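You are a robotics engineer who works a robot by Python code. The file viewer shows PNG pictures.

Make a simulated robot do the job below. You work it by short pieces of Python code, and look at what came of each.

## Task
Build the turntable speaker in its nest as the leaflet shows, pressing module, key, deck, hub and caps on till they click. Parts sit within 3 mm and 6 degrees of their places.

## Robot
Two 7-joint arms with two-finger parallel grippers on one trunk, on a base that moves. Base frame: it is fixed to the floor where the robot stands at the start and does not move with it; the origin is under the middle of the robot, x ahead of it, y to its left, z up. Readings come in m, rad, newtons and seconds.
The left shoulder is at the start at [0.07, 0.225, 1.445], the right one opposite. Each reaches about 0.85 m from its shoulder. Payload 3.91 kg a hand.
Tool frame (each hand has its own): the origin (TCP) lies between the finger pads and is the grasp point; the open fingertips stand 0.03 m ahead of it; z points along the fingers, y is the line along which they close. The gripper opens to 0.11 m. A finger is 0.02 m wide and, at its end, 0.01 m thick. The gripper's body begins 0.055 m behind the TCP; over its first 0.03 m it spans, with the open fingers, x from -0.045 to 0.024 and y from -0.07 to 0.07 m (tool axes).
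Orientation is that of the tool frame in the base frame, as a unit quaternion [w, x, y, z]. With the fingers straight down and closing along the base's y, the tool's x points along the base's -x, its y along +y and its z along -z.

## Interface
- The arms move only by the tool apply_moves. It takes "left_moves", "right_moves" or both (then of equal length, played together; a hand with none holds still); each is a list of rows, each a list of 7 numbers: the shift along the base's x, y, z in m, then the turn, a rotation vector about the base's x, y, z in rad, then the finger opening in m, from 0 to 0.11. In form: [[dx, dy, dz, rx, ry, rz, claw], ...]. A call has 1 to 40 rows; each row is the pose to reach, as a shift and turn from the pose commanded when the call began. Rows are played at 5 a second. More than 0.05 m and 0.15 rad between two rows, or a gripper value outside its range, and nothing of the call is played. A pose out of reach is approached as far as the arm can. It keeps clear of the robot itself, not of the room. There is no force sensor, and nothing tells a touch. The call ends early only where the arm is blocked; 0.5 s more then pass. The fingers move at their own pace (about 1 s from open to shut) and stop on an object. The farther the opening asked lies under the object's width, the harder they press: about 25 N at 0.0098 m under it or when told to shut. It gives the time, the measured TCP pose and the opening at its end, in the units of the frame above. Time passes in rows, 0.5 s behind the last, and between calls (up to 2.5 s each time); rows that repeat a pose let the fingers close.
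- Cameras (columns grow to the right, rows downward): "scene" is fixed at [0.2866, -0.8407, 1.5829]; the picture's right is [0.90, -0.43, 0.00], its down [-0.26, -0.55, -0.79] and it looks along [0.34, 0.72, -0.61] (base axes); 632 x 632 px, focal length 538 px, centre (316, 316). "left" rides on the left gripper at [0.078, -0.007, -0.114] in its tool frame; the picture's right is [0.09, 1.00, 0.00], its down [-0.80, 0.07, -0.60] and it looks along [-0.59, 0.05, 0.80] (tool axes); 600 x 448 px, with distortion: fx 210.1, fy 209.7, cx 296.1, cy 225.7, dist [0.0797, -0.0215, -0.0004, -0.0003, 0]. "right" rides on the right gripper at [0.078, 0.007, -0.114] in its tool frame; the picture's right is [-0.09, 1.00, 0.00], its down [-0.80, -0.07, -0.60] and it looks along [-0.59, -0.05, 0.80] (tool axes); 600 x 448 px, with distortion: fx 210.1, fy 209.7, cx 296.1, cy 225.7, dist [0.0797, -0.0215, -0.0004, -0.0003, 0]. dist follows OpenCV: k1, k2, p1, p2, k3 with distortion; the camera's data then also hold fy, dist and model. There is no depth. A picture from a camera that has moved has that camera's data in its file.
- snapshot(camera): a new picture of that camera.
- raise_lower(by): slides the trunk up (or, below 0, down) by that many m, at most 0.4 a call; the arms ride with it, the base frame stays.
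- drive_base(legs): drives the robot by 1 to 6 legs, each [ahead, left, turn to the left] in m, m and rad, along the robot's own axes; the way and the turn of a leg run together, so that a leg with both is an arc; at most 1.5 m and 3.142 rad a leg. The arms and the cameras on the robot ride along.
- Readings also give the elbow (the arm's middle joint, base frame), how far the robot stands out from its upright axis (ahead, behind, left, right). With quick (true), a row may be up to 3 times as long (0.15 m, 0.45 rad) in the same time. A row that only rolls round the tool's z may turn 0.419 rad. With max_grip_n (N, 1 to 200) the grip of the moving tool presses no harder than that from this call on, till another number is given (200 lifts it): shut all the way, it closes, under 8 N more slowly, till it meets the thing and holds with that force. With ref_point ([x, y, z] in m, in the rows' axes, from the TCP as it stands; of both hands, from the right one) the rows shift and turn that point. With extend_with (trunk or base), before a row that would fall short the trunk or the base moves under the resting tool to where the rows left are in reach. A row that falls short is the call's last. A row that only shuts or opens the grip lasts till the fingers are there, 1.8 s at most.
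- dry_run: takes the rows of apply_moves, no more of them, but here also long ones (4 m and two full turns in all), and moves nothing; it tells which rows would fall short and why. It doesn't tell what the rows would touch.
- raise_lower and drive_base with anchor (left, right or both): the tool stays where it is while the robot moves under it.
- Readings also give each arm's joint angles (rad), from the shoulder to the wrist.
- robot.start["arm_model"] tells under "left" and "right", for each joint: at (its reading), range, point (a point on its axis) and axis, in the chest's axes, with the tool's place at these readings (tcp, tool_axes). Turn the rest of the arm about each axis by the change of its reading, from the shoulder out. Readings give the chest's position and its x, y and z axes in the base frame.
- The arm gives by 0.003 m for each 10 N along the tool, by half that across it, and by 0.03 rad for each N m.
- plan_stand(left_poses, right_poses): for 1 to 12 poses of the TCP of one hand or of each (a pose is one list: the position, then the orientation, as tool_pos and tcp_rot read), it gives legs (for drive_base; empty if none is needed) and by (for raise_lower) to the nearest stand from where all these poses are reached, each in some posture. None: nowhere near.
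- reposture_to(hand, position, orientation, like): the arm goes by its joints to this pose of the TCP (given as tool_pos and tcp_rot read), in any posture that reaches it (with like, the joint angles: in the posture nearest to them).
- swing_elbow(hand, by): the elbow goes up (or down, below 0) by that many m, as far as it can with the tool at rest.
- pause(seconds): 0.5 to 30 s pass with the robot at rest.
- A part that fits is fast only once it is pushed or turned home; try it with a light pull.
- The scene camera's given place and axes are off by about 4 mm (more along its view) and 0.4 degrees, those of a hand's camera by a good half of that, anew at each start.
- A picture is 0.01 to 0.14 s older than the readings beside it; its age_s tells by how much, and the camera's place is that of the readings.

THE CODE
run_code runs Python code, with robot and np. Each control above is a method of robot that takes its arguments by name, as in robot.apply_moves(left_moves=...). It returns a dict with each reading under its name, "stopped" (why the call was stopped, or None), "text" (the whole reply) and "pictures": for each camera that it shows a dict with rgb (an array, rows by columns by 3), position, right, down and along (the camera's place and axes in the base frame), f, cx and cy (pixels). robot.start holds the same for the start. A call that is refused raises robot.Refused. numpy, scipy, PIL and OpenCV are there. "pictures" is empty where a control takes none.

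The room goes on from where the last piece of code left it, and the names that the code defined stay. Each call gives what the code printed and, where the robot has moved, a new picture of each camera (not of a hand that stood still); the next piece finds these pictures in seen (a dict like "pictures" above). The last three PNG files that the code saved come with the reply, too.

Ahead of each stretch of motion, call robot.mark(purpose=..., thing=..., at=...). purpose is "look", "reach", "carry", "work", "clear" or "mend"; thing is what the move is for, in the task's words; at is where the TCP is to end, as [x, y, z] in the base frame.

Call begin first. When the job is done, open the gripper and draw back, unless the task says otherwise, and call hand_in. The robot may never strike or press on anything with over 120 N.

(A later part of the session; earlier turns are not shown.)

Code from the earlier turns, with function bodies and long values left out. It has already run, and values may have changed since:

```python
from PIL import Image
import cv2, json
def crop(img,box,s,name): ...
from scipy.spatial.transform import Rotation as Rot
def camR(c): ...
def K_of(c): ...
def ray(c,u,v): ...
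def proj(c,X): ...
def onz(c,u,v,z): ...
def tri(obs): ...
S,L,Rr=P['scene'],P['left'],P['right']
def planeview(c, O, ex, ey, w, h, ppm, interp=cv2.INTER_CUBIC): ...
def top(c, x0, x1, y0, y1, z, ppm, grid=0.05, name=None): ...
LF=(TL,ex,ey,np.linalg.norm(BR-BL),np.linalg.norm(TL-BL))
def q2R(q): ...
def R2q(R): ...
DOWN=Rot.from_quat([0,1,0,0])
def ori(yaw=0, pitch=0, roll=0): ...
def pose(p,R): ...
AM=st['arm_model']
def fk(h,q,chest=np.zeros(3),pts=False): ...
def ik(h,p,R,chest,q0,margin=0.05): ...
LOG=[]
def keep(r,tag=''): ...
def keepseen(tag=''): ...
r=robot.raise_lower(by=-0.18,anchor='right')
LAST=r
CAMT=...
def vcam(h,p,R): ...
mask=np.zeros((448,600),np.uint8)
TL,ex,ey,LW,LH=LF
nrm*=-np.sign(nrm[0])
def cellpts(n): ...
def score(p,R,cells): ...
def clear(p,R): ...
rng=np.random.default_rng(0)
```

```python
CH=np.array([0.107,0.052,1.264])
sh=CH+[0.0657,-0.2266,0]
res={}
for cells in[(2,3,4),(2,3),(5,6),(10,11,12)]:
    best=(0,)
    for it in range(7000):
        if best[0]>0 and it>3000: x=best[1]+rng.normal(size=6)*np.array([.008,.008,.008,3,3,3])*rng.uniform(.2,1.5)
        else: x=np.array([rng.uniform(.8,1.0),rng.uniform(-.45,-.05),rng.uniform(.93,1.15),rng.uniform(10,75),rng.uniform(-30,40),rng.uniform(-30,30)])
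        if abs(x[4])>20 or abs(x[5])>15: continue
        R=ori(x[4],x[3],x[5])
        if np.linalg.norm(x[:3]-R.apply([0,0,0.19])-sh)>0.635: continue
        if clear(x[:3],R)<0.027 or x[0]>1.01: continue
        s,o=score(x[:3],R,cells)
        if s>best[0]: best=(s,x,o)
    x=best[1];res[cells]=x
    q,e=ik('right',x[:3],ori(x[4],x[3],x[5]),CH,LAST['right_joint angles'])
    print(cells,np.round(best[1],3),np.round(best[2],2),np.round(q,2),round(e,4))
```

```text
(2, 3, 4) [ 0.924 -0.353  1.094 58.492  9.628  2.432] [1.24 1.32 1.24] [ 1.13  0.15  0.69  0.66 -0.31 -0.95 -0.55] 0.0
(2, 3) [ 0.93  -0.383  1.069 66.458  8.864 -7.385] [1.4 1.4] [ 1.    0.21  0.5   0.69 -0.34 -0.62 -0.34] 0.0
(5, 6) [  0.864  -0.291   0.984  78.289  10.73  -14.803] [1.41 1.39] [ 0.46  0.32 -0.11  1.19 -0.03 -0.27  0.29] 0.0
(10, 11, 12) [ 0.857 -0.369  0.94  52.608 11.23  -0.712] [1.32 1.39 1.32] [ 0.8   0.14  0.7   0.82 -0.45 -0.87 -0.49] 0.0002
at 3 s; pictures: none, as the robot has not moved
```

```python
from scipy.spatial.transform import Slerp
from scipy.ndimage import gaussian_filter1d
CMD={'left':[np.array([0.5162,0.3004,1.0812]),DOWN,0.11],'right':[np.array([0.4655,-0.0435,1.033]),DOWN,0.11]}
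def path(h,wps,v=0.045,w=0.13,blend=0.5,vend=None):
    """wps: list of (p,R,width[,vmax]); returns list of absolute (p,R,width) rows, rounded corners, eased ends"""
    P0=[CMD[h]]+[[np.array(x[0],float),x[1],x[2]] for x in wps]
    T=[0]
    for i in range(1,len(P0)):
        vv=wps[i-1][3] if len(wps[i-1])>3 else v
        T.append(T[-1]+max(np.linalg.norm(P0[i][0]-P0[i-1][0])/vv,(P0[i][1]*P0[i-1][1].inv()).magnitude()/w,0.5))
    T=np.array(T);dt=0.02;pad=1.0
    t=np.arange(-pad-2,T[-1]+pad+2,dt);tc=np.clip(t,0,T[-1])
    pp=np.stack([np.interp(tc,T,[x[0][k] for x in P0]) for k in range(3)],1)
    Q=Slerp(T,Rot.concatenate([x[1] for x in P0]))(tc).as_quat()
    for i in range(1,len(Q)):
        if Q[i]@Q[i-1]<0: Q[i]*=-1
    ww=np.interp(tc,T,[x[2] for x in P0])
    if blend>0:
        pp=gaussian_filter1d(pp,blend/dt,axis=0,mode='nearest');Q=gaussian_filter1d(Q,blend/dt,axis=0,mode='nearest')
    e=1.4*blend
    n=max(1,int(np.ceil(T[-1]+2*e))); ts=np.linspace(-e,T[-1]+e,n+1)[1:]
    out=[]
    for s in ts:
        i=int(round((s-t[0])/dt)); out.append([pp[i],Rot.from_quat(Q[i]),float(ww[i])])
    out[-1]=[P0[-1][0],P0[-1][1],P0[-1][2]]
    return out
def rel(h,rows):
    p0,R0,_=CMD[h]
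    return [[float(a) for a in np.r_[p-p0,(R*R0.inv()).as_rotvec(),min(max(w,0),0.11)]] for p,R,w in rows]
def brief(r):
    s='t=%.1f stopped=%s'%(r['clock'],r['stopped'])
    for h in('left','right'):
        dp=(np.array(r[h+'_tool_pos'])-CMD[h][0])*1000; dr=np.degrees((q2R(r[h+'_tcp_rot'])*CMD[h][1].inv()).as_rotvec())
        s+='\n %s cmd %s err mm %s deg %s w %.4f q %s'%(h,np.round(CMD[h][0],4),np.round(dp,1),np.round(dr,1),r[h+'_width'],np.round(r[h+'_joint angles'],2))
    s+='\n chest %s'%r['chest position']
    known=('clock','left_','right_','trunk travel','robot x','stands out','chest')
    for l in r['text'].split('\n'):
        if not l.startswith(known): s+='\n !! '+l
    return s
def play(left=None,right=None,dry=False,tag='',**kw):
    global LAST
    n=max(len(left or []),len(right or []))
    A={}
    for h,rows in(('left',left),('right',right)):
        if rows: A[h]=list(rows)+[rows[-1]]*(n-len(rows))
    if dry:
        r=robot.dry_run(**{h+'_moves':rel(h,A[h])[:40] for h in A}); print(n,'rows;',r['text']); return r
    for k in range(0,n,40):
        r=robot.apply_moves(**{h+'_moves':rel(h,A[h][k:k+40]) for h in A},**kw)
        for h in A: CMD[h]=list(A[h][k:k+40][-1])
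        LAST=r; keep(r,tag)
        if r['stopped'] or 'out of reach' in r['text']: break
    print(n,'rows',brief(r)); return r
def snap(cam,tag=''):
    r=robot.snapshot(camera=cam); 
    rr=dict(LAST); rr.update({k:v for k,v in r.items() if v is not None}); keep(rr,tag); return LOG[-1]
rows=path('right',[([0.76,-0.33,1.13],ori(9,58),0.11)])
play(right=rows,dry=True)
```

```text
11 rows; every row is in reach
at 3 s; pictures: scene
```

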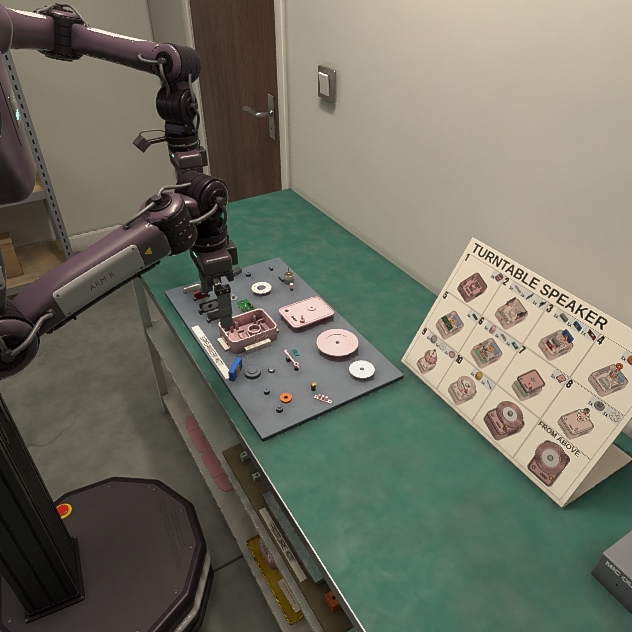

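```python
robot.mark(purpose="look",thing="leaflet",at=[0.88,-0.35,1.094])
r=play(right=path('right',[([0.88,-0.35,1.272],ori(9,58),0.11)]),tag='toleaf')
z0=r['chest position'][2]
r=robot.raise_lower(by=-0.178); LAST=r
for h in CMD: CMD[h][0]=CMD[h][0]+[0,0,-0.178]
print(brief(r))
```

```text
15 rows t=5.1 stopped=None
 left cmd [0.5162 0.3004 1.0812] err mm [ 0.1  0.4 -0.7] deg [-0.1  0.1 -0.1] w 0.1101 q [ 1.18  1.02 -1.42  1.91 -1.46 -0.25  2.44]
 right cmd [ 0.88  -0.35   1.272] err mm [-362.7  267.6 -208.2] deg [-4.3 50.2 -7.1] w 0.1099 q [-0.11 -0.15 -0.07  2.03 -0.61 -1.83  0.6 ]
 chest [0.1054, 0.0515, 1.4438]
 !! right hand out of reach, approached as far as the arm can: row 3 (row 3: the arm would meet the robot's body; short by 0.021 m and 0.035 rad)
 !! right joints allow a turn about the tool's z of: [3.316, 0.0]
t=7.8 stopped=None
 left cmd [0.5162 0.3004 0.9032] err mm [ 0.3  0.2 -0.2] deg [-0.1  0.1 -0.1] w 0.1101 q [ 1.18  1.02 -1.42  1.91 -1.46 -0.25  2.43]
 right cmd [ 0.88  -0.35   1.094] err mm [-363.6  265.5 -206.6] deg [-4.3 50.2 -7.1] w 0.1099 q [-0.11 -0.16 -0.05  2.03 -0.64 -1.84  0.61]
 chest [0.1058, 0.0528, 1.2662]
at 8 s; pictures: scene, right, left
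```

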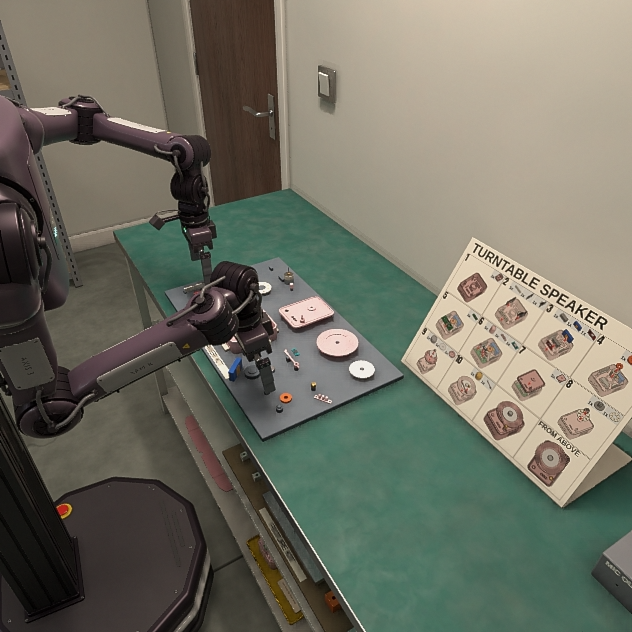

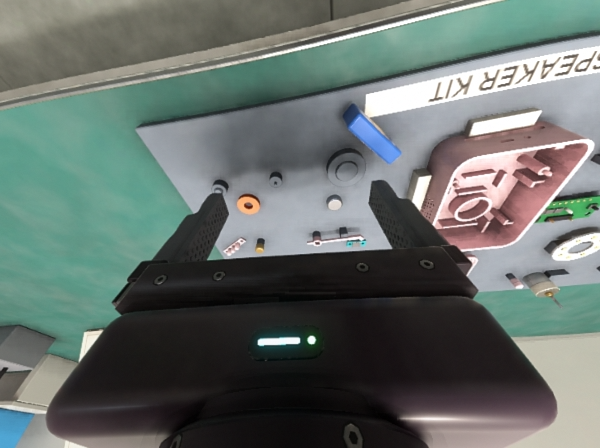

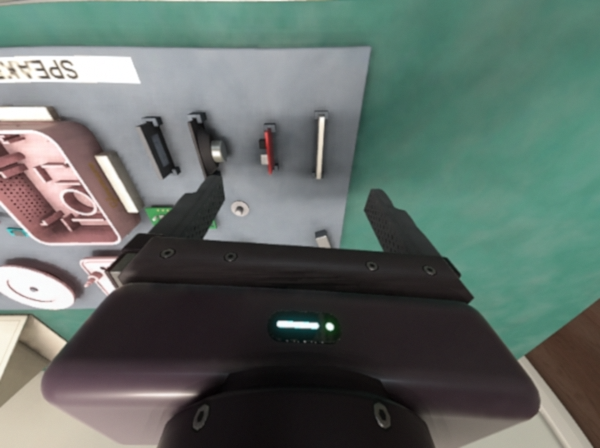

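```python
keepseen('low')
def resync(h,r=None):
    r=r or LAST
    CMD[h]=[np.array(r[h+'_tool_pos'],float),q2R(r[h+'_tcp_rot']),CMD[h][2]]
resync('right')
class Short(Exception): pass
def play(left=None,right=None,dry=False,tag='',check=True,allow=False,**kw):
    global LAST
    n=max(len(left or []),len(right or []))
    A={}
    for h,rows in(('left',left),('right',right)):
        if rows: A[h]=list(rows)+[rows[-1]]*(n-len(rows))
    if dry or check:
        idx=list(range(n)) if n<=40 else sorted(set(np.linspace(0,n-1,40).round().astype(int)))
        r=robot.dry_run(**{h+'_moves':rel(h,[A[h][i] for i in idx]) for h in A})
        if dry: print(n,'rows;',r['text']); return r
        if 'every row is in reach' not in r['text']: print(r['text']); raise Short('dry run')
    for k in range(0,n,40):
        r=robot.apply_moves(**{h+'_moves':rel(h,A[h][k:k+40]) for h in A},**kw)
        for h in A: CMD[h]=list(A[h][k:k+40][-1])
        LAST=r; keep(r,tag)
        if r['stopped'] or 'out of reach' in r['text']:
            print(n,'rows',brief(r))
            if allow: return r
            raise Short('fell short')
    print(n,'rows',brief(r)); return r
print([(i,d['cam'],d['tag']) for i,d in enumerate(LOG)])
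crop(seen['right']['rgb'],(200,80,600,310),3.8,'a.png')
crop(seen['left']['rgb'],(0,90,360,320),4.2,'b.png')
print(LAST['right_elbow'])
x=res[(2,3,4)]
play(right=path('right',[([0.70,-0.25,1.02],ori(8,35),0.11),([0.88,-0.35,1.094],ori(9,58),0.11)]),dry=True)
```

```text
[(0, 'scene', 'start'), (1, 'right', 'start'), (2, 'left', 'start'), (3, 'scene', 'drive'), (4, 'right', 'drive'), (5, 'left', 'drive'), (6, 'scene', 'low'), (7, 'right', 'low'), (8, 'left', 'low')]
[0.1566, -0.1285, 0.9699]
13 rows; right hand would fall short: row 1, 2, 3, 4, 5, 6, 7, 8, 9, 10, 11, 12, 13 (row 1: the arm would meet the robot's body; short by 0.012 m and 0.017 rad; another posture of the arm reaches the last pose; with extend_with the robot looks for a place from which the rows are in reach)
at 8 s; pictures: scene, a.png, b.png
```

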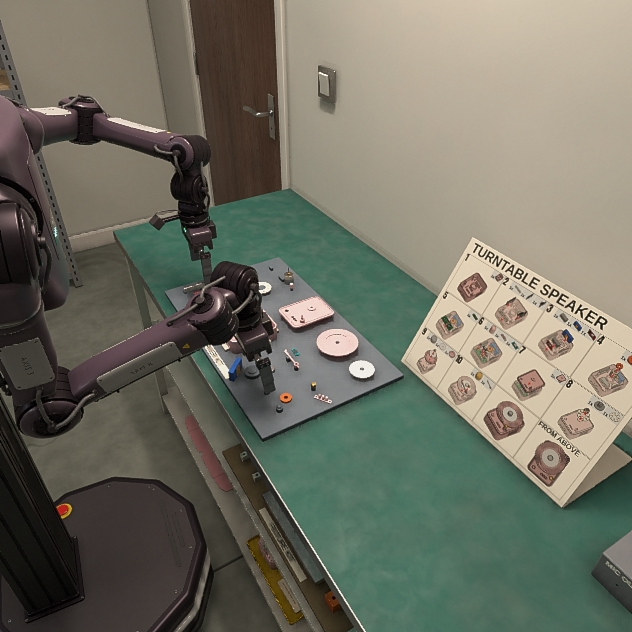

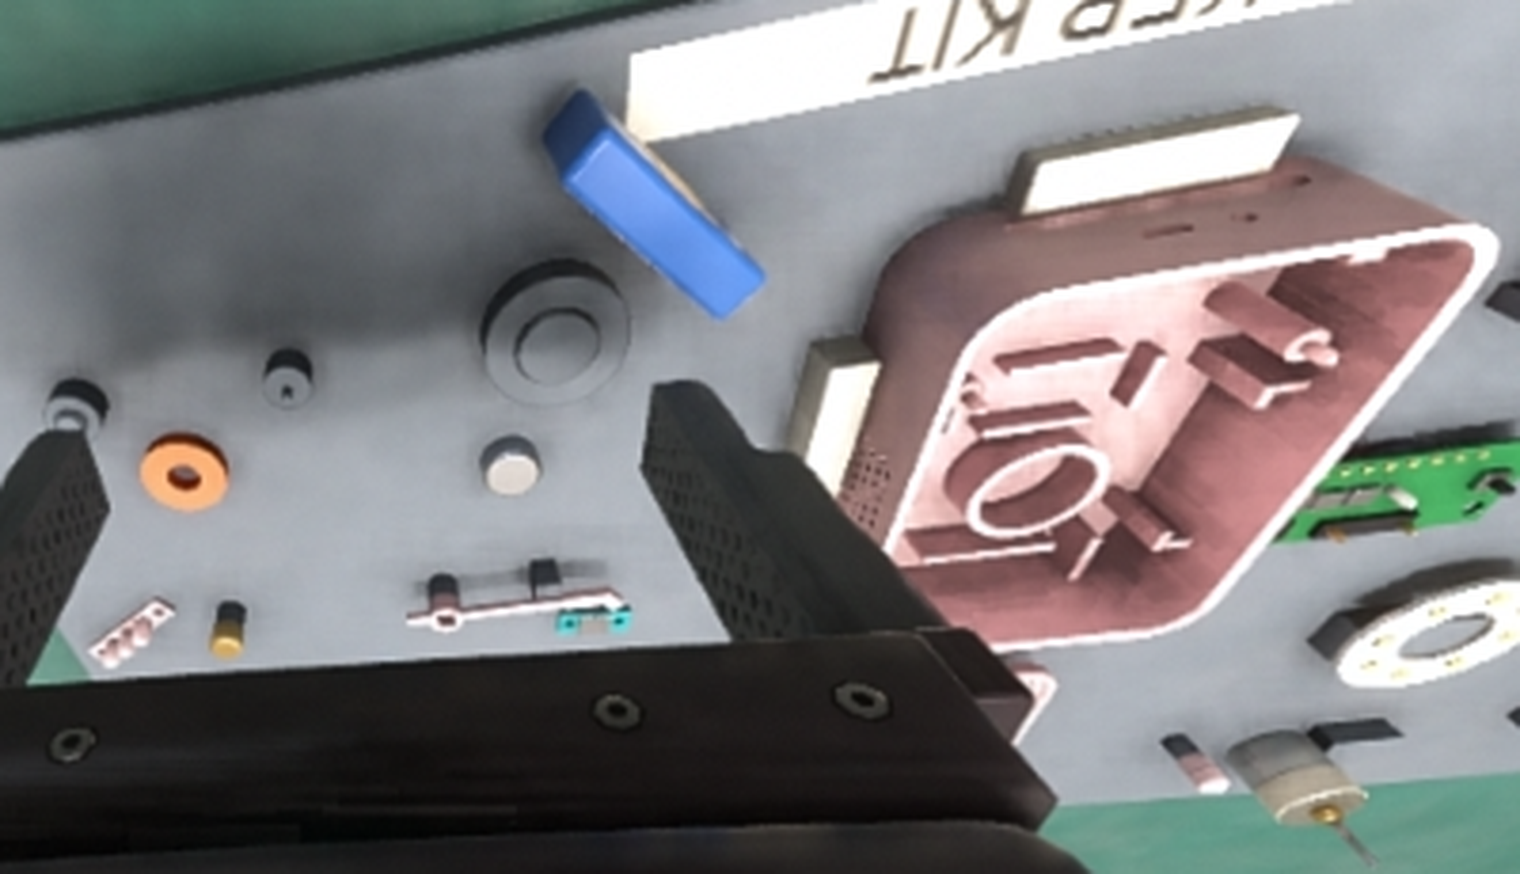

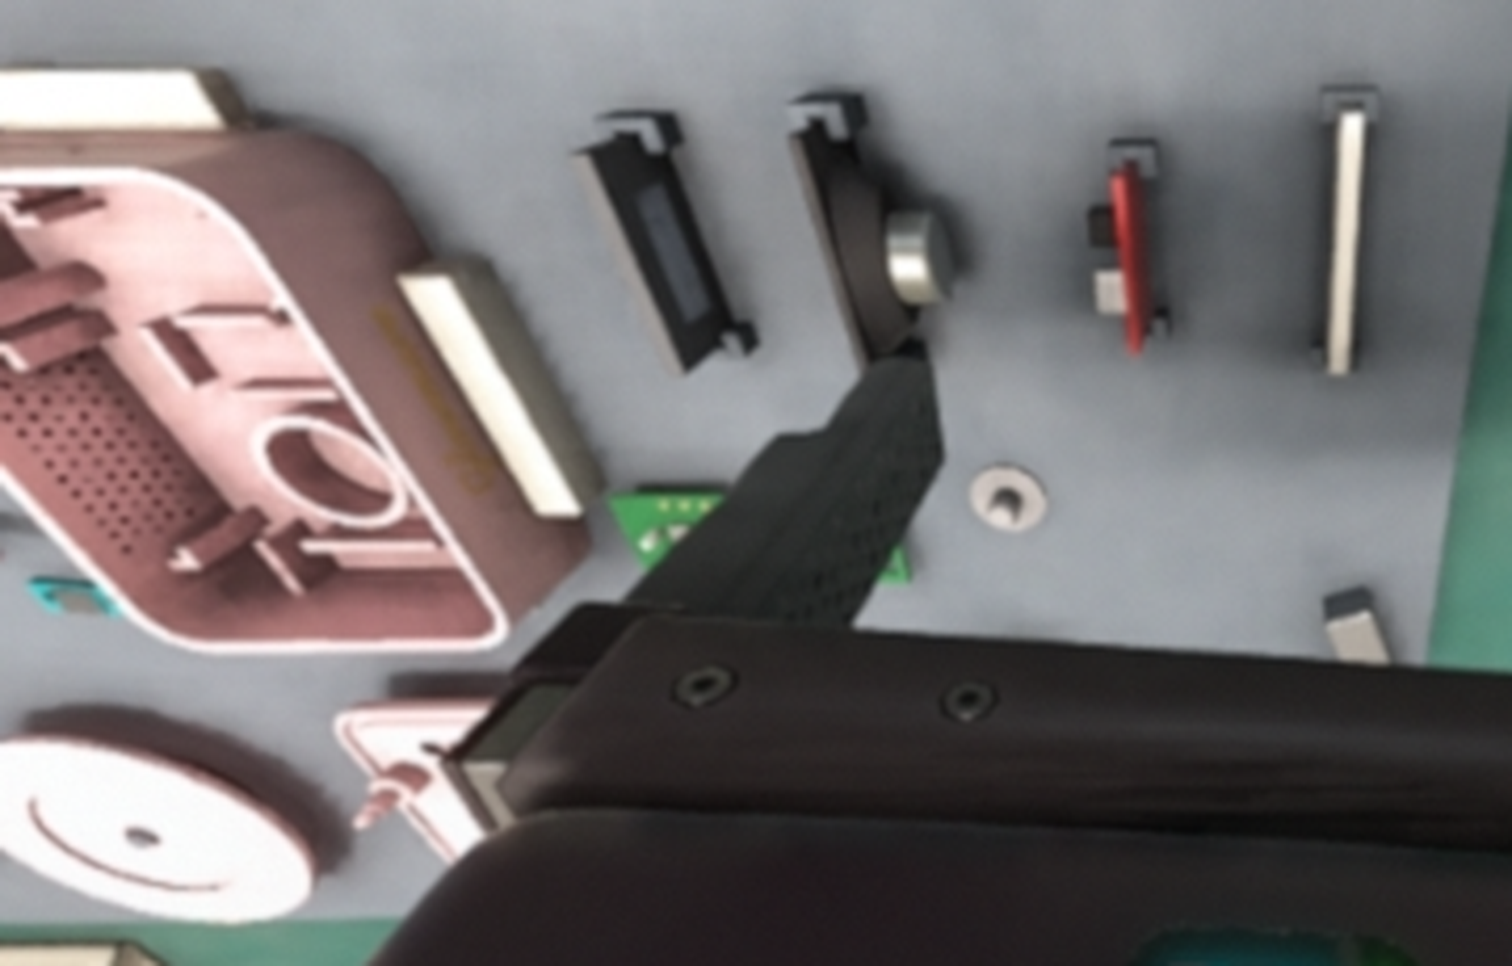

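```python
CH=np.array([0.1062,0.052,1.2655])
q0=np.array(LAST['right_joint angles'])
tp,tR=np.array([0.88,-0.35,1.094]),ori(9,58)
for seed in([0.8,0.5,-0.5,1.0,0.3,-0.8,0],[1.0,0.9,-1.0,1.0,0.9,-0.6,0],[1.0,0.9,1.0,1.0,0.9,-0.6,0],[0.8,0.3,0,1.0,0,-0.9,0],[1.1,0.7,1.2,1.0,1.0,-0.3,-1],[1.1,0.7,-1.2,1.0,-1.0,-0.3,1]):
    q,e=ik('right',tp,tR,CH,seed)
    pos,Rt,Ps,Ax=fk('right',q,CH,True)
    print(np.round(q,2),round(e,4),'elbow',np.round(Ps[3],3))
    tips=[]
    for s in np.linspace(0,1,9):
        p,Rt=fk('right',q0+s*(q-q0),CH); tips.append(min((p+Rt@[0,a,0.03] for a in(-.06,.06)),key=lambda v:v[2]))
    print(np.round(tips,3).tolist())
```

```text
[ 0.89  0.32  0.31  0.96 -0.75 -0.84  0.21] 0.0 elbow [ 0.404 -0.276  1.103]
[[0.521, -0.145, 0.859], [0.574, -0.044, 0.854], [0.63, -0.069, 0.857], [0.685, -0.098, 0.87], [0.738, -0.132, 0.893], [0.788, -0.169, 0.926], [0.831, -0.207, 0.968], [0.868, -0.247, 1.02], [0.915, -0.405, 1.078]]
[ 0.95  0.61 -0.22  0.93 -0.82 -0.49  0.72] 0.0 elbow [ 0.386 -0.342  1.138]
[[0.521, -0.145, 0.859], [0.579, -0.026, 0.857], [0.638, -0.035, 0.861], [0.695, -0.053, 0.872], [0.749, -0.082, 0.893], [0.799, -0.12, 0.923], [0.842, -0.168, 0.964], [0.875, -0.224, 1.016], [0.896, -0.287, 1.078]]
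[ 0.97  0.    0.73  1.06 -0.28 -1.1  -0.57] 0.0 elbow [ 0.428 -0.189  1.108]
[[0.521, -0.145, 0.859], [0.583, -0.174, 0.86], [0.643, -0.207, 0.871], [0.701, -0.242, 0.89], [0.754, -0.279, 0.917], [0.802, -0.315, 0.95], [0.845, -0.349, 0.988], [0.882, -0.379, 1.031], [0.896, -0.287, 1.078]]
[ 0.9   0.2   0.49  0.99 -0.63 -0.96 -0.04] 0.0 elbow [ 0.412 -0.245  1.099]
[[0.521, -0.145, 0.859], [0.581, -0.168, 0.856], [0.629, -0.077, 0.861], [0.684, -0.109, 0.876], [0.736, -0.144, 0.9], [0.784, -0.18, 0.933], [0.828, -0.217, 0.974], [0.865, -0.253, 1.023], [0.915, -0.405, 1.078]]
[ 1.21 -0.17  1.06  1.04  0.41 -1.07 -1.48] 0.0 elbow [ 0.455 -0.141  1.17 ]
[[0.521, -0.145, 0.859], [0.596, -0.183, 0.869], [0.666, -0.228, 0.891], [0.728, -0.275, 0.921], [0.779, -0.322, 0.955], [0.821, -0.364, 0.988], [0.855, -0.395, 1.019], [0.885, -0.41, 1.048], [0.915, -0.405, 1.078]]
[ 1.19  0.83 -0.92  0.97 -0.7  -0.16  1.18] 0.0 elbow [ 0.375 -0.386  1.197]
[[0.521, -0.145, 0.859], [0.603, -0.116, 0.872], [0.65, 0.02, 0.886], [0.704, 0.021, 0.899], [0.755, 0.001, 0.914], [0.803, -0.042, 0.935], [0.847, -0.106, 0.968], [0.88, -0.19, 1.016], [0.896, -0.287, 1.078]]
at 8 s; pictures: none, as the robot has not moved
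```

```python
def manifold(h,p,R,q0,n=40,step=0.12):
    out=[]
    for sgn in(-1,1):
        q,e=ik(h,p,R,CH,q0);prev=None;lst=[]
        for i in range(n):
            pos,Rt,Ps,Ax=fk(h,q,CH,True)
            J=np.vstack([np.cross(Ax,pos-Ps).T,Ax.T]);nv=np.linalg.svd(J)[2][-1]
            if prev is None: nv=nv*np.sign(nv[1])*sgn
            elif nv@prev<0: nv=-nv
            prev=nv;q2,e=ik(h,p,R,CH,q+step*nv,0.0)
            if e>1e-3 or np.linalg.norm(q2-q)<0.03: break
            q=q2;lst.append((q,fk(h,q,CH,True)[2][3]))
        out=lst[::-1] if sgn<0 else out+lst
    return out
for h,p,y in[('right',[.55,.08,.87],6),('right',[.49,-.025,.86],45),('right',[.72,-.14,.85],6),('left',[.55,.08,.87],6),('left',[.5,.30,.86],6)]:
    print(h,p)
    for q,el in manifold(h,p,ori(y),[0.3,0.4,-0.6,1.7,-0.5,-1.5,0.6])[::4]: print('  ',np.round(q,2),np.round(el,3))
```

```text
right [0.55, 0.08, 0.87]
   [ 0.25 -0.4  -0.16  1.42 -1.12 -1.95  1.26] [ 0.259 -0.054  1.004]
   [ 0.22 -0.31 -0.3   1.49 -0.79 -1.89  1.03] [ 0.253 -0.077  0.993]
   [ 0.21 -0.23 -0.43  1.54 -0.42 -1.85  0.77] [ 0.252 -0.098  0.986]
   [ 0.24 -0.15 -0.59  1.56  0.05 -1.84  0.45] [ 0.259 -0.119  0.983]
   [ 0.29 -0.1  -0.72  1.54  0.43 -1.85  0.2 ] [ 0.273 -0.13   0.986]
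   [ 0.37 -0.08 -0.84  1.49  0.8  -1.89 -0.06] [ 0.294 -0.136  0.993]
   [ 0.48 -0.06 -0.98  1.41  1.16 -1.96 -0.3 ] [ 0.319 -0.14   1.006]
right [0.49, -0.025, 0.86]
   [-0.06 -0.4   0.02  1.83 -1.16 -2.01  0.29] [ 0.175 -0.058  0.988]
   [-0.09 -0.26 -0.12  1.88 -0.84 -1.93  0.12] [ 0.166 -0.096  0.975]
   [-0.09 -0.08 -0.3   1.92 -0.37 -1.88 -0.14] [ 0.164 -0.143  0.967]
   [-0.06  0.03 -0.44  1.93  0.02 -1.86 -0.35] [ 0.174 -0.175  0.965]
   [ 0.01  0.13 -0.59  1.92  0.4  -1.88 -0.57] [ 0.193 -0.203  0.967]
   [ 0.12  0.22 -0.75  1.88  0.77 -1.92 -0.78] [ 0.222 -0.226  0.974]
   [ 0.26  0.29 -0.94  1.84  1.13 -2.   -0.96] [ 0.26  -0.245  0.987]
right [0.72, -0.14, 0.85]
   [ 1.3  -0.36  1.58  0.6   1.31 -0.05 -1.91] [ 0.45  -0.088  1.19 ]
   [ 1.21 -0.35  1.25  0.54  1.37 -0.33 -1.77] [ 0.444 -0.089  1.171]
   [ 1.12 -0.33  0.91  0.5   1.4  -0.63 -1.65] [ 0.438 -0.091  1.152]
   [ 1.03 -0.3   0.57  0.51  1.39 -0.93 -1.52] [ 0.429 -0.095  1.132]
   [ 0.93 -0.25  0.24  0.57  1.34 -1.21 -1.37] [ 0.418 -0.104  1.108]
   [ 0.82 -0.18 -0.02  0.69  1.2  -1.46 -1.15] [ 0.402 -0.12   1.08 ]
   [ 0.72 -0.11 -0.14  0.85  0.94 -1.59 -0.86] [ 0.385 -0.139  1.056]
   [ 0.65 -0.07 -0.14  0.96  0.6  -1.63 -0.55] [ 0.37  -0.152  1.041]
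   [ 0.62 -0.04 -0.1   1.03  0.25 -1.65 -0.25] [ 0.362 -0.159  1.033]
   [ 0.61 -0.03 -0.03  1.04 -0.12 -1.65  0.06] [ 0.361 -0.164  1.032]
   [ 0.65 -0.01  0.04  0.97 -0.57 -1.63  0.44] [ 0.37  -0.172  1.04 ]
   [ 0.72  0.02  0.05  0.86 -0.9  -1.59  0.75] [ 0.386 -0.182  1.054]
   [ 0.82  0.08 -0.05  0.71 -1.18 -1.47  1.04] [ 0.406 -0.198  1.078]
   [ 0.94  0.15 -0.3   0.58 -1.33 -1.24  1.27] [ 0.424 -0.213  1.106]
   [ 1.04  0.19 -0.61  0.52 -1.39 -0.95  1.43] [ 0.437 -0.221  1.131]
   [ 1.13  0.22 -0.95  0.5  -1.4  -0.64  1.56] [ 0.446 -0.224  1.152]
   [ 1.22  0.23 -1.28  0.53 -1.37 -0.34  1.68] [ 0.453 -0.225  1.17 ]
   [ 1.31  0.24 -1.62  0.6  -1.31 -0.05  1.83] [ 0.458 -0.226  1.19 ]
   [ 1.41  0.23 -1.94  0.7  -1.19  0.2   1.99] [ 0.463 -0.226  1.213]
   [ 1.52  0.21 -2.24  0.8  -1.02  0.41  2.2 ] [ 0.468 -0.221  1.239]
left [0.55, 0.08, 0.87]
   [ 0.18 -0.4  -0.02  1.55 -1.15 -2.    1.31] [0.242 0.158 0.998]
   [ 0.15 -0.3  -0.15  1.61 -0.85 -1.93  1.13] [0.235 0.185 0.987]
   [ 0.14 -0.19 -0.3   1.66 -0.48 -1.88  0.89] [0.232 0.212 0.978]
   [ 0.16 -0.09 -0.47  1.68 -0.   -1.86  0.58] [0.239 0.241 0.975]
   [ 0.22 -0.02 -0.6   1.66  0.38 -1.88  0.34] [0.253 0.259 0.977]
   [ 0.3   0.04 -0.74  1.62  0.75 -1.91  0.1 ] [0.275 0.273 0.984]
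   [ 0.41  0.08 -0.9   1.56  1.11 -1.99 -0.12] [0.304 0.285 0.996]
left [0.5, 0.3, 0.86]
   [ 0.07 -0.4   0.56  1.92 -1.11 -1.99  0.61] [0.208 0.17  0.987]
   [-0.04 -0.27  0.37  1.96 -0.76 -1.91  0.44] [0.179 0.204 0.974]
   [-0.12 -0.11  0.18  1.99 -0.28 -1.87  0.18] [0.155 0.247 0.967]
   [-0.14  0.02  0.04  2.    0.1  -1.86 -0.03] [0.15  0.283 0.966]
   [-0.12  0.16 -0.11  1.98  0.49 -1.88 -0.23] [0.156 0.32  0.969]
   [-0.06  0.3  -0.27  1.95  0.86 -1.93 -0.43] [0.174 0.358 0.977]
   [ 0.03  0.43 -0.43  1.91  1.18 -2.01 -0.58] [0.198 0.393 0.991]
at 8 s; pictures: none, as the robot has not moved
```

```python
qL=np.array(LAST['left_joint angles'])
for h,p,y in[('left',[.55,.08,.87],6),('left',[.5,.30,.86],6),('left',[.71,.24,.86],6),('right',[.55,.08,.87],6)]:
    print(h,p)
    for q,el in manifold(h,p,ori(y),qL if h=='left' else [1.18,1.02,-1.42,1.91,-1.3,-0.25,1.5])[::5]: print('  ',np.round(q,2),np.round(el,3))
def bestmargin(h,p,R,ch,seeds):
    rg=np.array(AM[h]['range']);out=[]
    for s in seeds:
        m=None
        for mg in(0.3,0.2,0.1,0.03):
            q,e=ik(h,p,R,ch,s,mg)
            if e<1e-3: m=mg;break
        out.append(m)
    return out
seeds=[[0.3,0.0,-0.5,1.6,0,-1.7,0.4],[1.5,0.9,-1.9,1.6,-1.1,0.3,2.0]]
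for dz in(-.08,-.12,-.15,-.18):
    ch=np.array([.1062,.052,1.444+dz]);print(dz)
    for h,ps in(('left',[[.5,.3,.85],[.5,.3,.93],[.55,.08,.85],[.55,.08,.94],[.72,.24,.85],[.7,.09,.85]]),('right',[[.49,-.025,.85],[.49,-.025,.93],[.55,.08,.85],[.55,.08,.94],[.72,-.14,.84],[.72,-.045,.84],[.7,.09,.85]])):
        print('  ',h,[bestmargin(h,p,ori(6),ch,seeds) for p in ps])
```

```text
left [0.55, 0.08, 0.87]
   [ 1.55  0.23 -1.99  1.55 -1.15 -0.01  2.99] [0.468 0.327 1.252]
   [ 1.23  0.3  -1.55  1.47 -1.45 -0.31  2.83] [0.448 0.344 1.169]
left [0.5, 0.3, 0.86]
   [ 0.86  0.99 -1.17  1.86 -1.47 -0.42  2.45] [0.314 0.515 1.154]
   [ 1.23  1.02 -1.65  1.89 -1.28 -0.28  2.52] [0.337 0.52  1.207]
   [ 1.57  0.96 -2.08  1.92 -1.09 -0.17  2.6 ] [0.359 0.51  1.257]
   [ 1.86  0.8  -2.48  1.95 -0.85 -0.05  2.72] [0.386 0.481 1.314]
left [0.71, 0.24, 0.86]
   [ 1.09  0.26 -0.88  0.63 -1.47 -0.7   1.84] [0.439 0.338 1.143]
   [ 1.22  0.3  -1.29  0.68 -1.41 -0.34  1.98] [0.448 0.345 1.171]
   [ 1.39  0.3  -1.79  0.79 -1.26  0.07  2.19] [0.459 0.347 1.211]
   [ 1.54  0.27 -2.18  0.9  -1.05  0.34  2.41] [0.465 0.338 1.247]
   [ 1.68  0.19 -2.53  1.02 -0.76  0.54  2.69] [0.469 0.32  1.282]
right [0.55, 0.08, 0.87]
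   [ 1.72 -0.05 -2.24  1.46 -0.92  0.22  3.  ] [ 0.469 -0.143  1.299]
   [ 1.49  0.07 -1.92  1.39 -1.21 -0.02  2.8 ] [ 0.471 -0.176  1.235]
-0.08
   left [[0.3, 0.3], [0.2, 0.3], [0.3, 0.3], [0.2, 0.1], [0.3, 0.1], [0.2, None]]
   right [[0.3, 0.3], [0.2, 0.2], [0.3, 0.3], [0.2, 0.2], [0.3, None], [0.2, None], [None, None]]
-0.12
   left [[0.3, 0.3], [0.1, 0.3], [0.3, 0.2], [0.1, 0.1], [0.3, 0.3], [0.2, 0.1]]
   right [[0.3, 0.3], [0.1, 0.1], [0.2, 0.3], [0.1, 0.2], [0.3, 0.3], [0.3, 0.03], [0.03, None]]
-0.15
   left [[0.2, 0.3], [0.03, 0.3], [0.2, 0.2], [0.03, 0.03], [0.3, 0.3], [0.3, 0.2]]
   right [[0.2, 0.2], [None, 0.1], [0.2, 0.2], [0.03, 0.1], [0.3, 0.3], [0.3, 0.2], [0.1, None]]
-0.18
   left [[0.1, 0.3], [None, 0.3], [0.1, 0.1], [None, 0.03], [0.3, 0.3], [0.2, 0.3]]
   right [[0.1, 0.2], [None, 0.1], [0.2, 0.2], [None, 0.1], [0.3, 0.3], [0.3, 0.3], [0.1, None]]
at 8 s; pictures: none, as the robot has not moved
```

```python
p0,R0,_=CMD['right'];print(p0)
for d,Rw in[([.1,0,.01],R0),([.1,0.03,.02],R0),([.1,-.03,.02],R0),([.1,0,.04],ori(3,20)),([.08,0,.02],ori(3,25))]:
    play(right=path('right',[(p0+d,Rw,.11),([0.74,-0.2,1.0],ori(8,40),0.11),([0.88,-0.35,1.094],ori(9,58),0.11)]),dry=True)
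```

```text
[ 0.5164 -0.0845  0.8874]
14 rows; right hand would fall short: row 1, 2, 3, 4, 5, 6, 7, 8, 9, 10, 11, 12, 13, 14 (row 1: the arm would meet the robot's body; short by 0.004 m and 0.0 rad; another posture of the arm reaches the last pose; with extend_with the robot looks for a place from which the rows are in reach)
14 rows; right hand would fall short: row 2, 3, 4 (row 2: the arm would meet the robot's body; short by 0.034 m and 0.0 rad; another posture of the arm reaches the last pose; with extend_with the robot looks for a place from which the rows are in reach)
14 rows; right hand would fall short: row 1, 2, 3, 4, 5, 6, 7, 8, 9, 10, 11, 12, 13, 14 (row 1: the arm would meet the robot's body; short by 0.012 m and 0.0 rad; another posture of the arm reaches the last pose; with extend_with the robot looks for a place from which the rows are in reach)
13 rows; every row is in reach
14 rows; every row is in reach
at 8 s; pictures: scene
```

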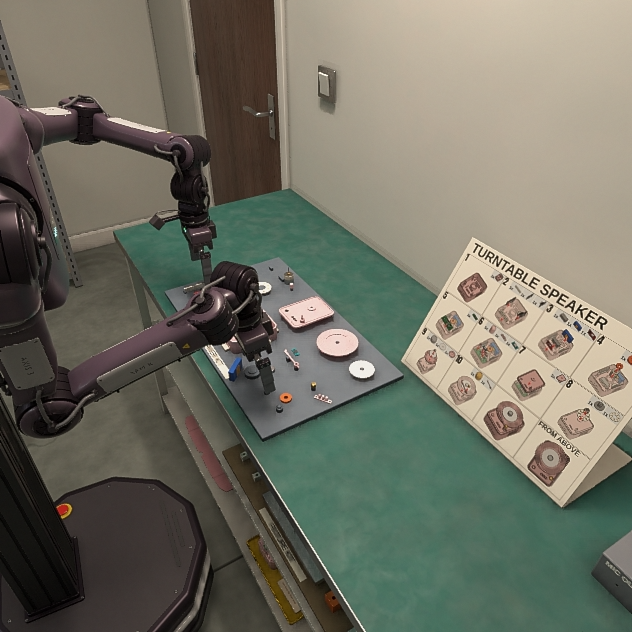

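```python
robot.mark(purpose="look",thing="leaflet",at=[0.90,-0.355,1.094])
r=play(right=path('right',[(p0+[.1,0,.04],ori(3,22),.11),([0.74,-0.2,1.0],ori(8,40),0.11),([0.90,-0.355,1.094],ori(9,58),0.11)]),tag='leafA')
```

```text
14 rows t=11.2 stopped=None
 left cmd [0.5162 0.3004 0.9032] err mm [-0.5  0.3 -1. ] deg [-0.1  0.1 -0.1] w 0.1101 q [ 1.18  1.02 -1.42  1.92 -1.46 -0.25  2.44]
 right cmd [ 0.9   -0.355  1.094] err mm [ 1.2 -1.6 -2.3] deg [-0.1  0.3 -0. ] w 0.1099 q [ 0.97  0.28  0.39  0.85 -0.64 -0.87  0.02]
 chest [0.106, 0.0493, 1.2644]
 !! right joints allow a turn about the tool's z of: [5.934, -5.061]
at 11 s; pictures: scene, right
```

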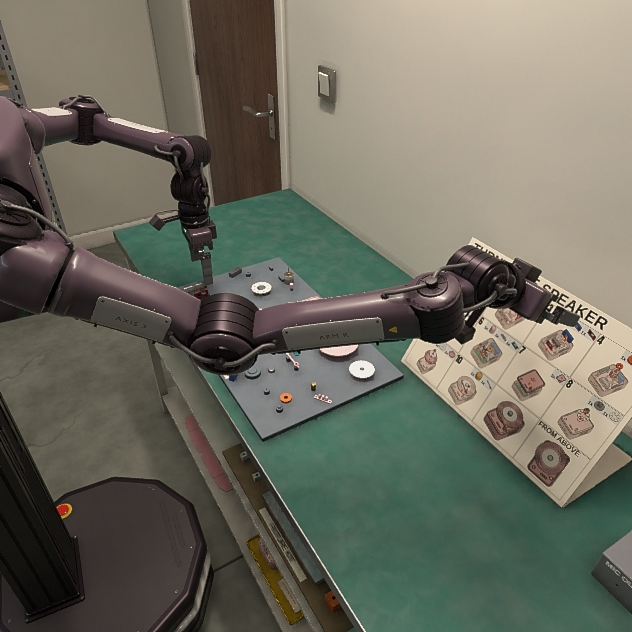

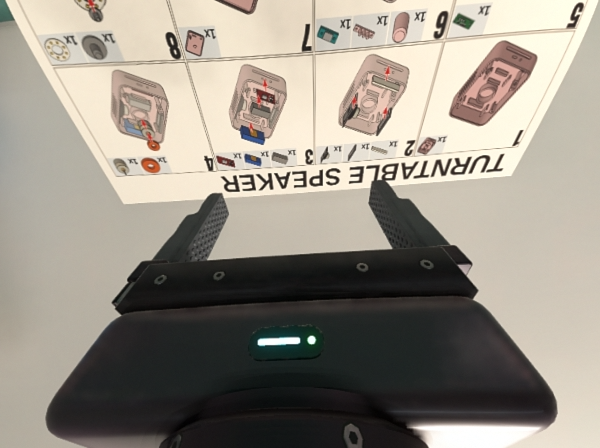

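```python
keepseen('leafA'); A=LOG[-1] if LOG[-1]['cam']=='right' else LOG[-2]
def cell(c,n,ppm=8000,m=0.004,interp=cv2.INTER_LANCZOS4,w=1):
    i,j=(n-1)//4,(n-1)%4
    return planeview(c,TL+ex*(0.008+0.1*j-m)+ey*(0.031+0.087*i-m),ex,ey,0.1*w+2*m,0.087+2*m,ppm,interp)
Image.fromarray(cell(A,1,7500,w=2)).save('a.png')
Image.fromarray(cell(A,3,7500,w=2)).save('b.png')
Image.fromarray(planeview(A,*LF[:4],0.17,3600)).save('c.png')
```

```text
at 11 s; pictures: a.png, b.png, c.png
```

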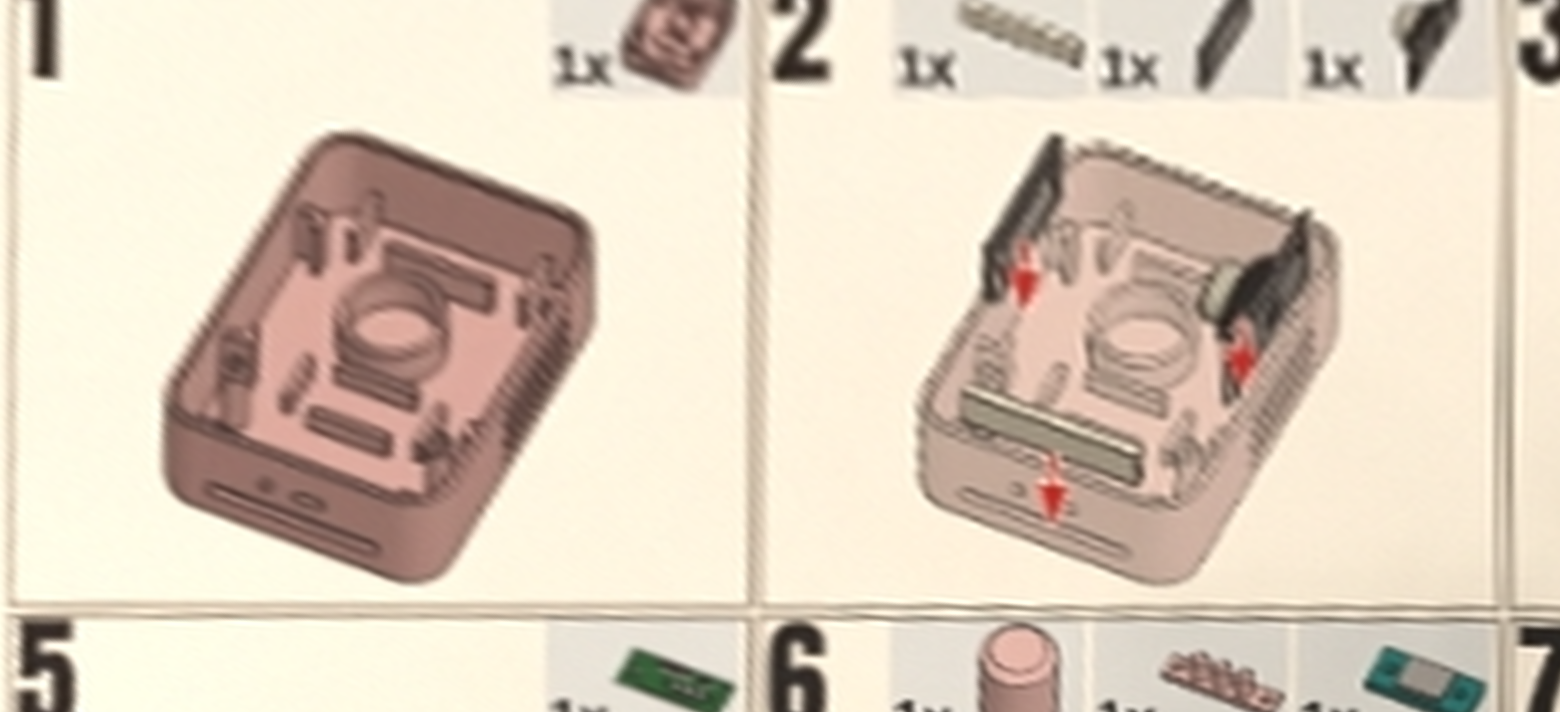

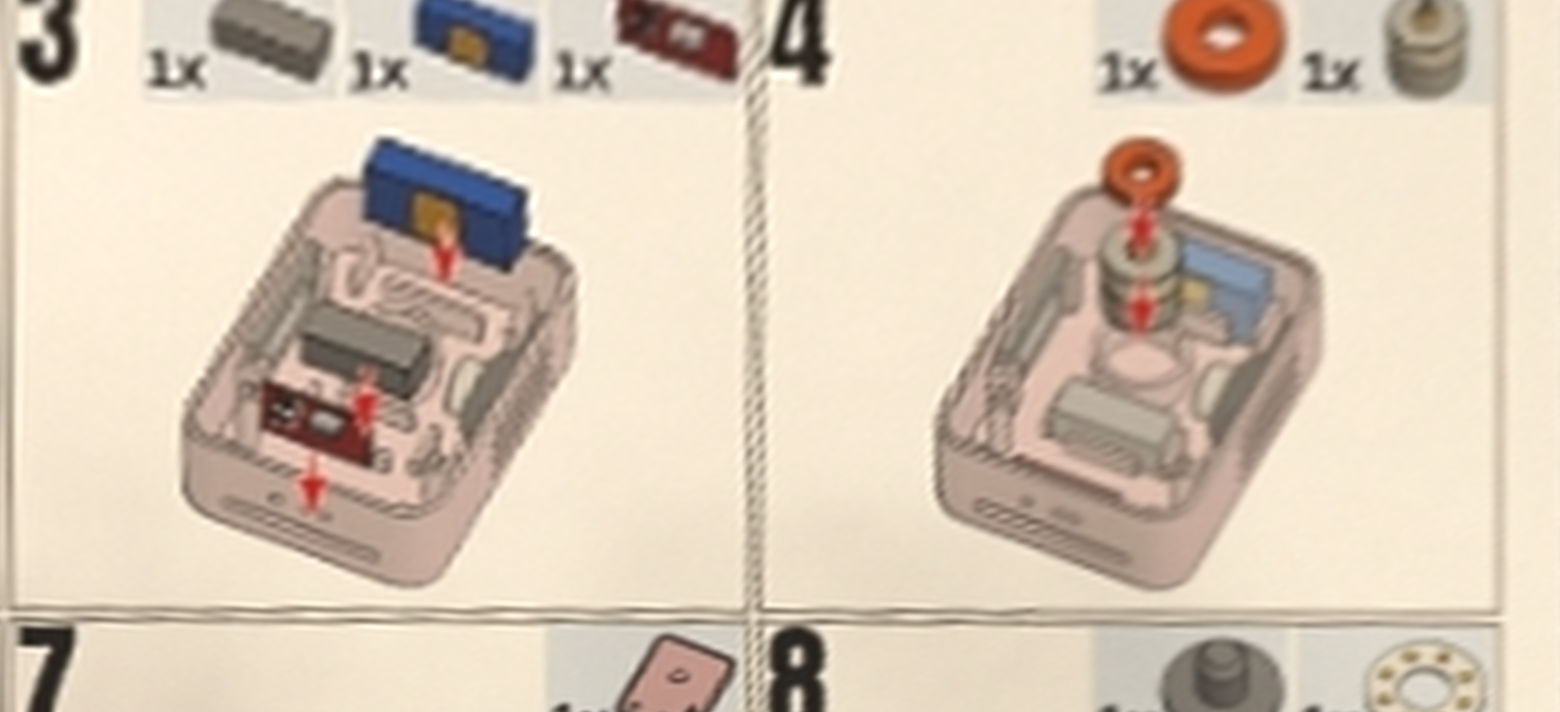

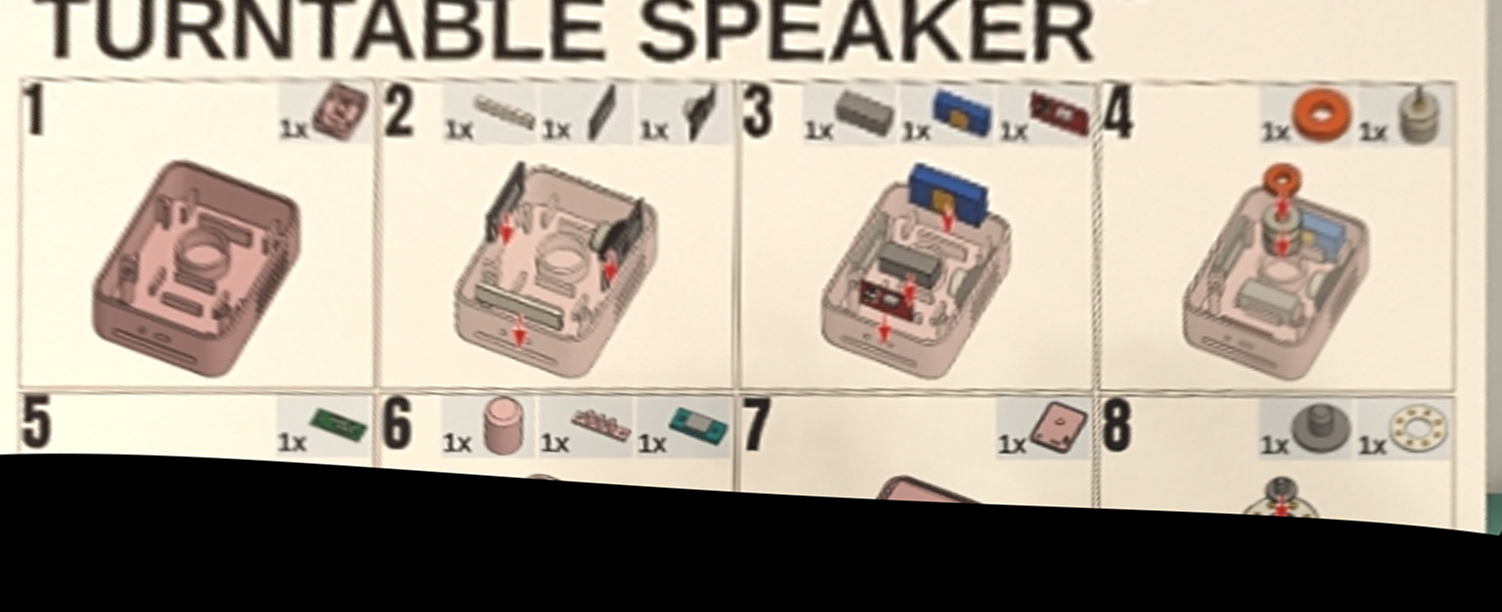

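```python
def lfpix(c,u,v,ppm=3600): return proj(c,TL+ex*u/ppm+ey*v/ppm)[0]
for (us,vs),(ua,va) in[((390,112),(377,80)),((749,424),(737,391)),((1111,424),(1097,393)),((390,424),(378,390)),((33,424),(21,389))]:
    X,e=tri([(S,*lfpix(S,us,vs)),(A,*lfpix(A,ua,va))]); print(np.round(X,4),e,'off plane',round((X-TL)@nrm,4))
for p,R in[([0.875,-0.325,1.0],ori(8,60)),([0.868,-0.315,1.0],ori(8,62)),([0.86,-0.32,1.005],ori(8,60)),([0.84,-0.36,0.935],ori(9,54)),([0.83,-0.33,0.935],ori(8,54))]:
    print(p,clear(np.array(p),R),score(np.array(p),R,(5,6,7,8)),score(np.array(p),R,(9,10,11,12)))
```

```text
[ 0.9527 -0.2409  1.0446] [array([-0.8, -0.4]), array([-2.1, -0.1])] off plane 0.0197
[ 0.9376 -0.3318  0.9618] [array([ 0.7, -2.6]), array([-2.3, -7.9])] off plane 0.0002
[ 0.9511 -0.4313  0.9595] [array([ 1.3, -2.4]), array([-3.7, -7.6])] off plane -0.0031
[ 0.8775 -0.2769  1.0036] [array([-0.9, -0.6]), array([-4.1,  0.2])] off plane 0.0676
[ 0.8986 -0.1571  0.9774] [array([ 1.6, -0.8]), array([ 6.3, -5.8])] off plane 0.025
[0.875, -0.325, 1.0] 0.04070155977802708 (0, None) (0, None)
[0.868, -0.315, 1.0] 0.04543782460383569 (0, None) (0, None)
[0.86, -0.32, 1.005] 0.05564530137149739 (0, None) (0, None)
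[0.84, -0.36, 0.935] 0.03972765820586511 (0, None) (np.float64(1.1358398136672792), [np.float64(1.1358398136672792), np.float64(1.2339763086717415), np.float64(1.248985934726461), np.float64(1.1464875093119733)])
[0.83, -0.33, 0.935] 0.04653248195089419 (0, None) (np.float64(1.0453649956623121), [np.float64(1.1455771479591867), np.float64(1.2157979530414689), np.float64(1.1579084305990825), np.float64(1.0453649956623121)])
at 11 s; pictures: none, as the robot has not moved
```

```python
TL=TL-ex*0.0035-ey*0.0085; LF=(TL,)+LF[1:]
sh=CH+[0.0657,-0.2266,0]
def search(cells,x0):
    best=(0,)
    for it in range(4000):
        if best[0]>0 and it>1000: x=best[1]+rng.normal(size=4)*np.array([.008,.008,.008,3])*rng.uniform(.2,1.5)
        else: x=np.array(x0)+rng.normal(size=4)*[.03,.04,.03,6]
        R=ori(8,x[3])
        if np.linalg.norm(x[:3]-R.apply([0,0,0.19])-sh)>0.635 or clear(x[:3],R)<0.03: continue
        s,o=score(x[:3],R,cells)
        if s>best[0]: best=(s,x,o)
    print(cells,np.round(best[1],3),np.round(best[2],2)); return best[1]
xB=search((5,6,7,8),[.87,-.33,1.0,55]); xB2=search((5,6,7),[.87,-.3,1.0,55]); xC=search((9,10,11,12),[.84,-.35,.94,52])
```

```text
(5, 6, 7, 8) [ 0.898 -0.352  1.017 52.28 ] [1.24 1.32 1.31 1.19]
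(5, 6, 7) [ 0.892 -0.312  1.013 55.587] [1.28 1.37 1.28]
(9, 10, 11, 12) [ 0.864 -0.373  0.955 44.149] [1.24 1.28 1.27 1.21]
at 11 s; pictures: none, as the robot has not moved
```

```python
robot.mark(purpose="look",thing="leaflet",at=[0.892,-0.345,1.016])
r=play(right=path('right',[([0.892,-0.345,1.016],ori(8,53),0.11)],v=0.035),tag='leafB'); B=snap('right','leafB')
robot.mark(purpose="look",thing="leaflet",at=[0.858,-0.368,0.953])
r=play(right=path('right',[([0.858,-0.368,0.953],ori(8,45),0.11)],v=0.035),tag='leafC'); C=snap('right','leafC')
Image.fromarray(cell(B,5,7500,w=2)).save('a.png')
Image.fromarray(cell(B,7,7500,w=2)).save('b.png')
Image.fromarray(np.vstack([cell(C,9,7000,w=2),cell(C,11,7000,w=2)])).save('c.png')
```

```text
4 rows t=13.3 stopped=None
 left cmd [0.5162 0.3004 0.9032] err mm [-0.4  0.2 -1.1] deg [-0.1  0.1 -0.1] w 0.1101 q [ 1.18  1.02 -1.42  1.92 -1.46 -0.25  2.44]
 right cmd [ 0.892 -0.345  1.016] err mm [ 0.9  1.4 -1. ] deg [ 0.3  0.1 -0.2] w 0.1099 q [ 0.88  0.27  0.33  0.82 -0.56 -0.82  0.01]
 chest [0.106, 0.0492, 1.2644]
 !! right joints allow a turn about the tool's z of: [5.934, -5.236]
4 rows t=14.6 stopped=None
 left cmd [0.5162 0.3004 0.9032] err mm [-0.4  0.2 -1.1] deg [-0.1  0.1 -0.1] w 0.1101 q [ 1.18  1.02 -1.42  1.92 -1.46 -0.25  2.44]
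 right cmd [ 0.858 -0.368  0.953] err mm [-0.5  0.3 -0.2] deg [ 0.3  0.4 -0.2] w 0.1099 q [ 0.81  0.31  0.34  0.8  -0.6  -0.87  0.02]
 chest [0.1059, 0.0491, 1.2644]
 !! right joints allow a turn about the tool's z of: [5.934, -5.061]
at 15 s; pictures: scene, right, a.png, b.png, c.png
```

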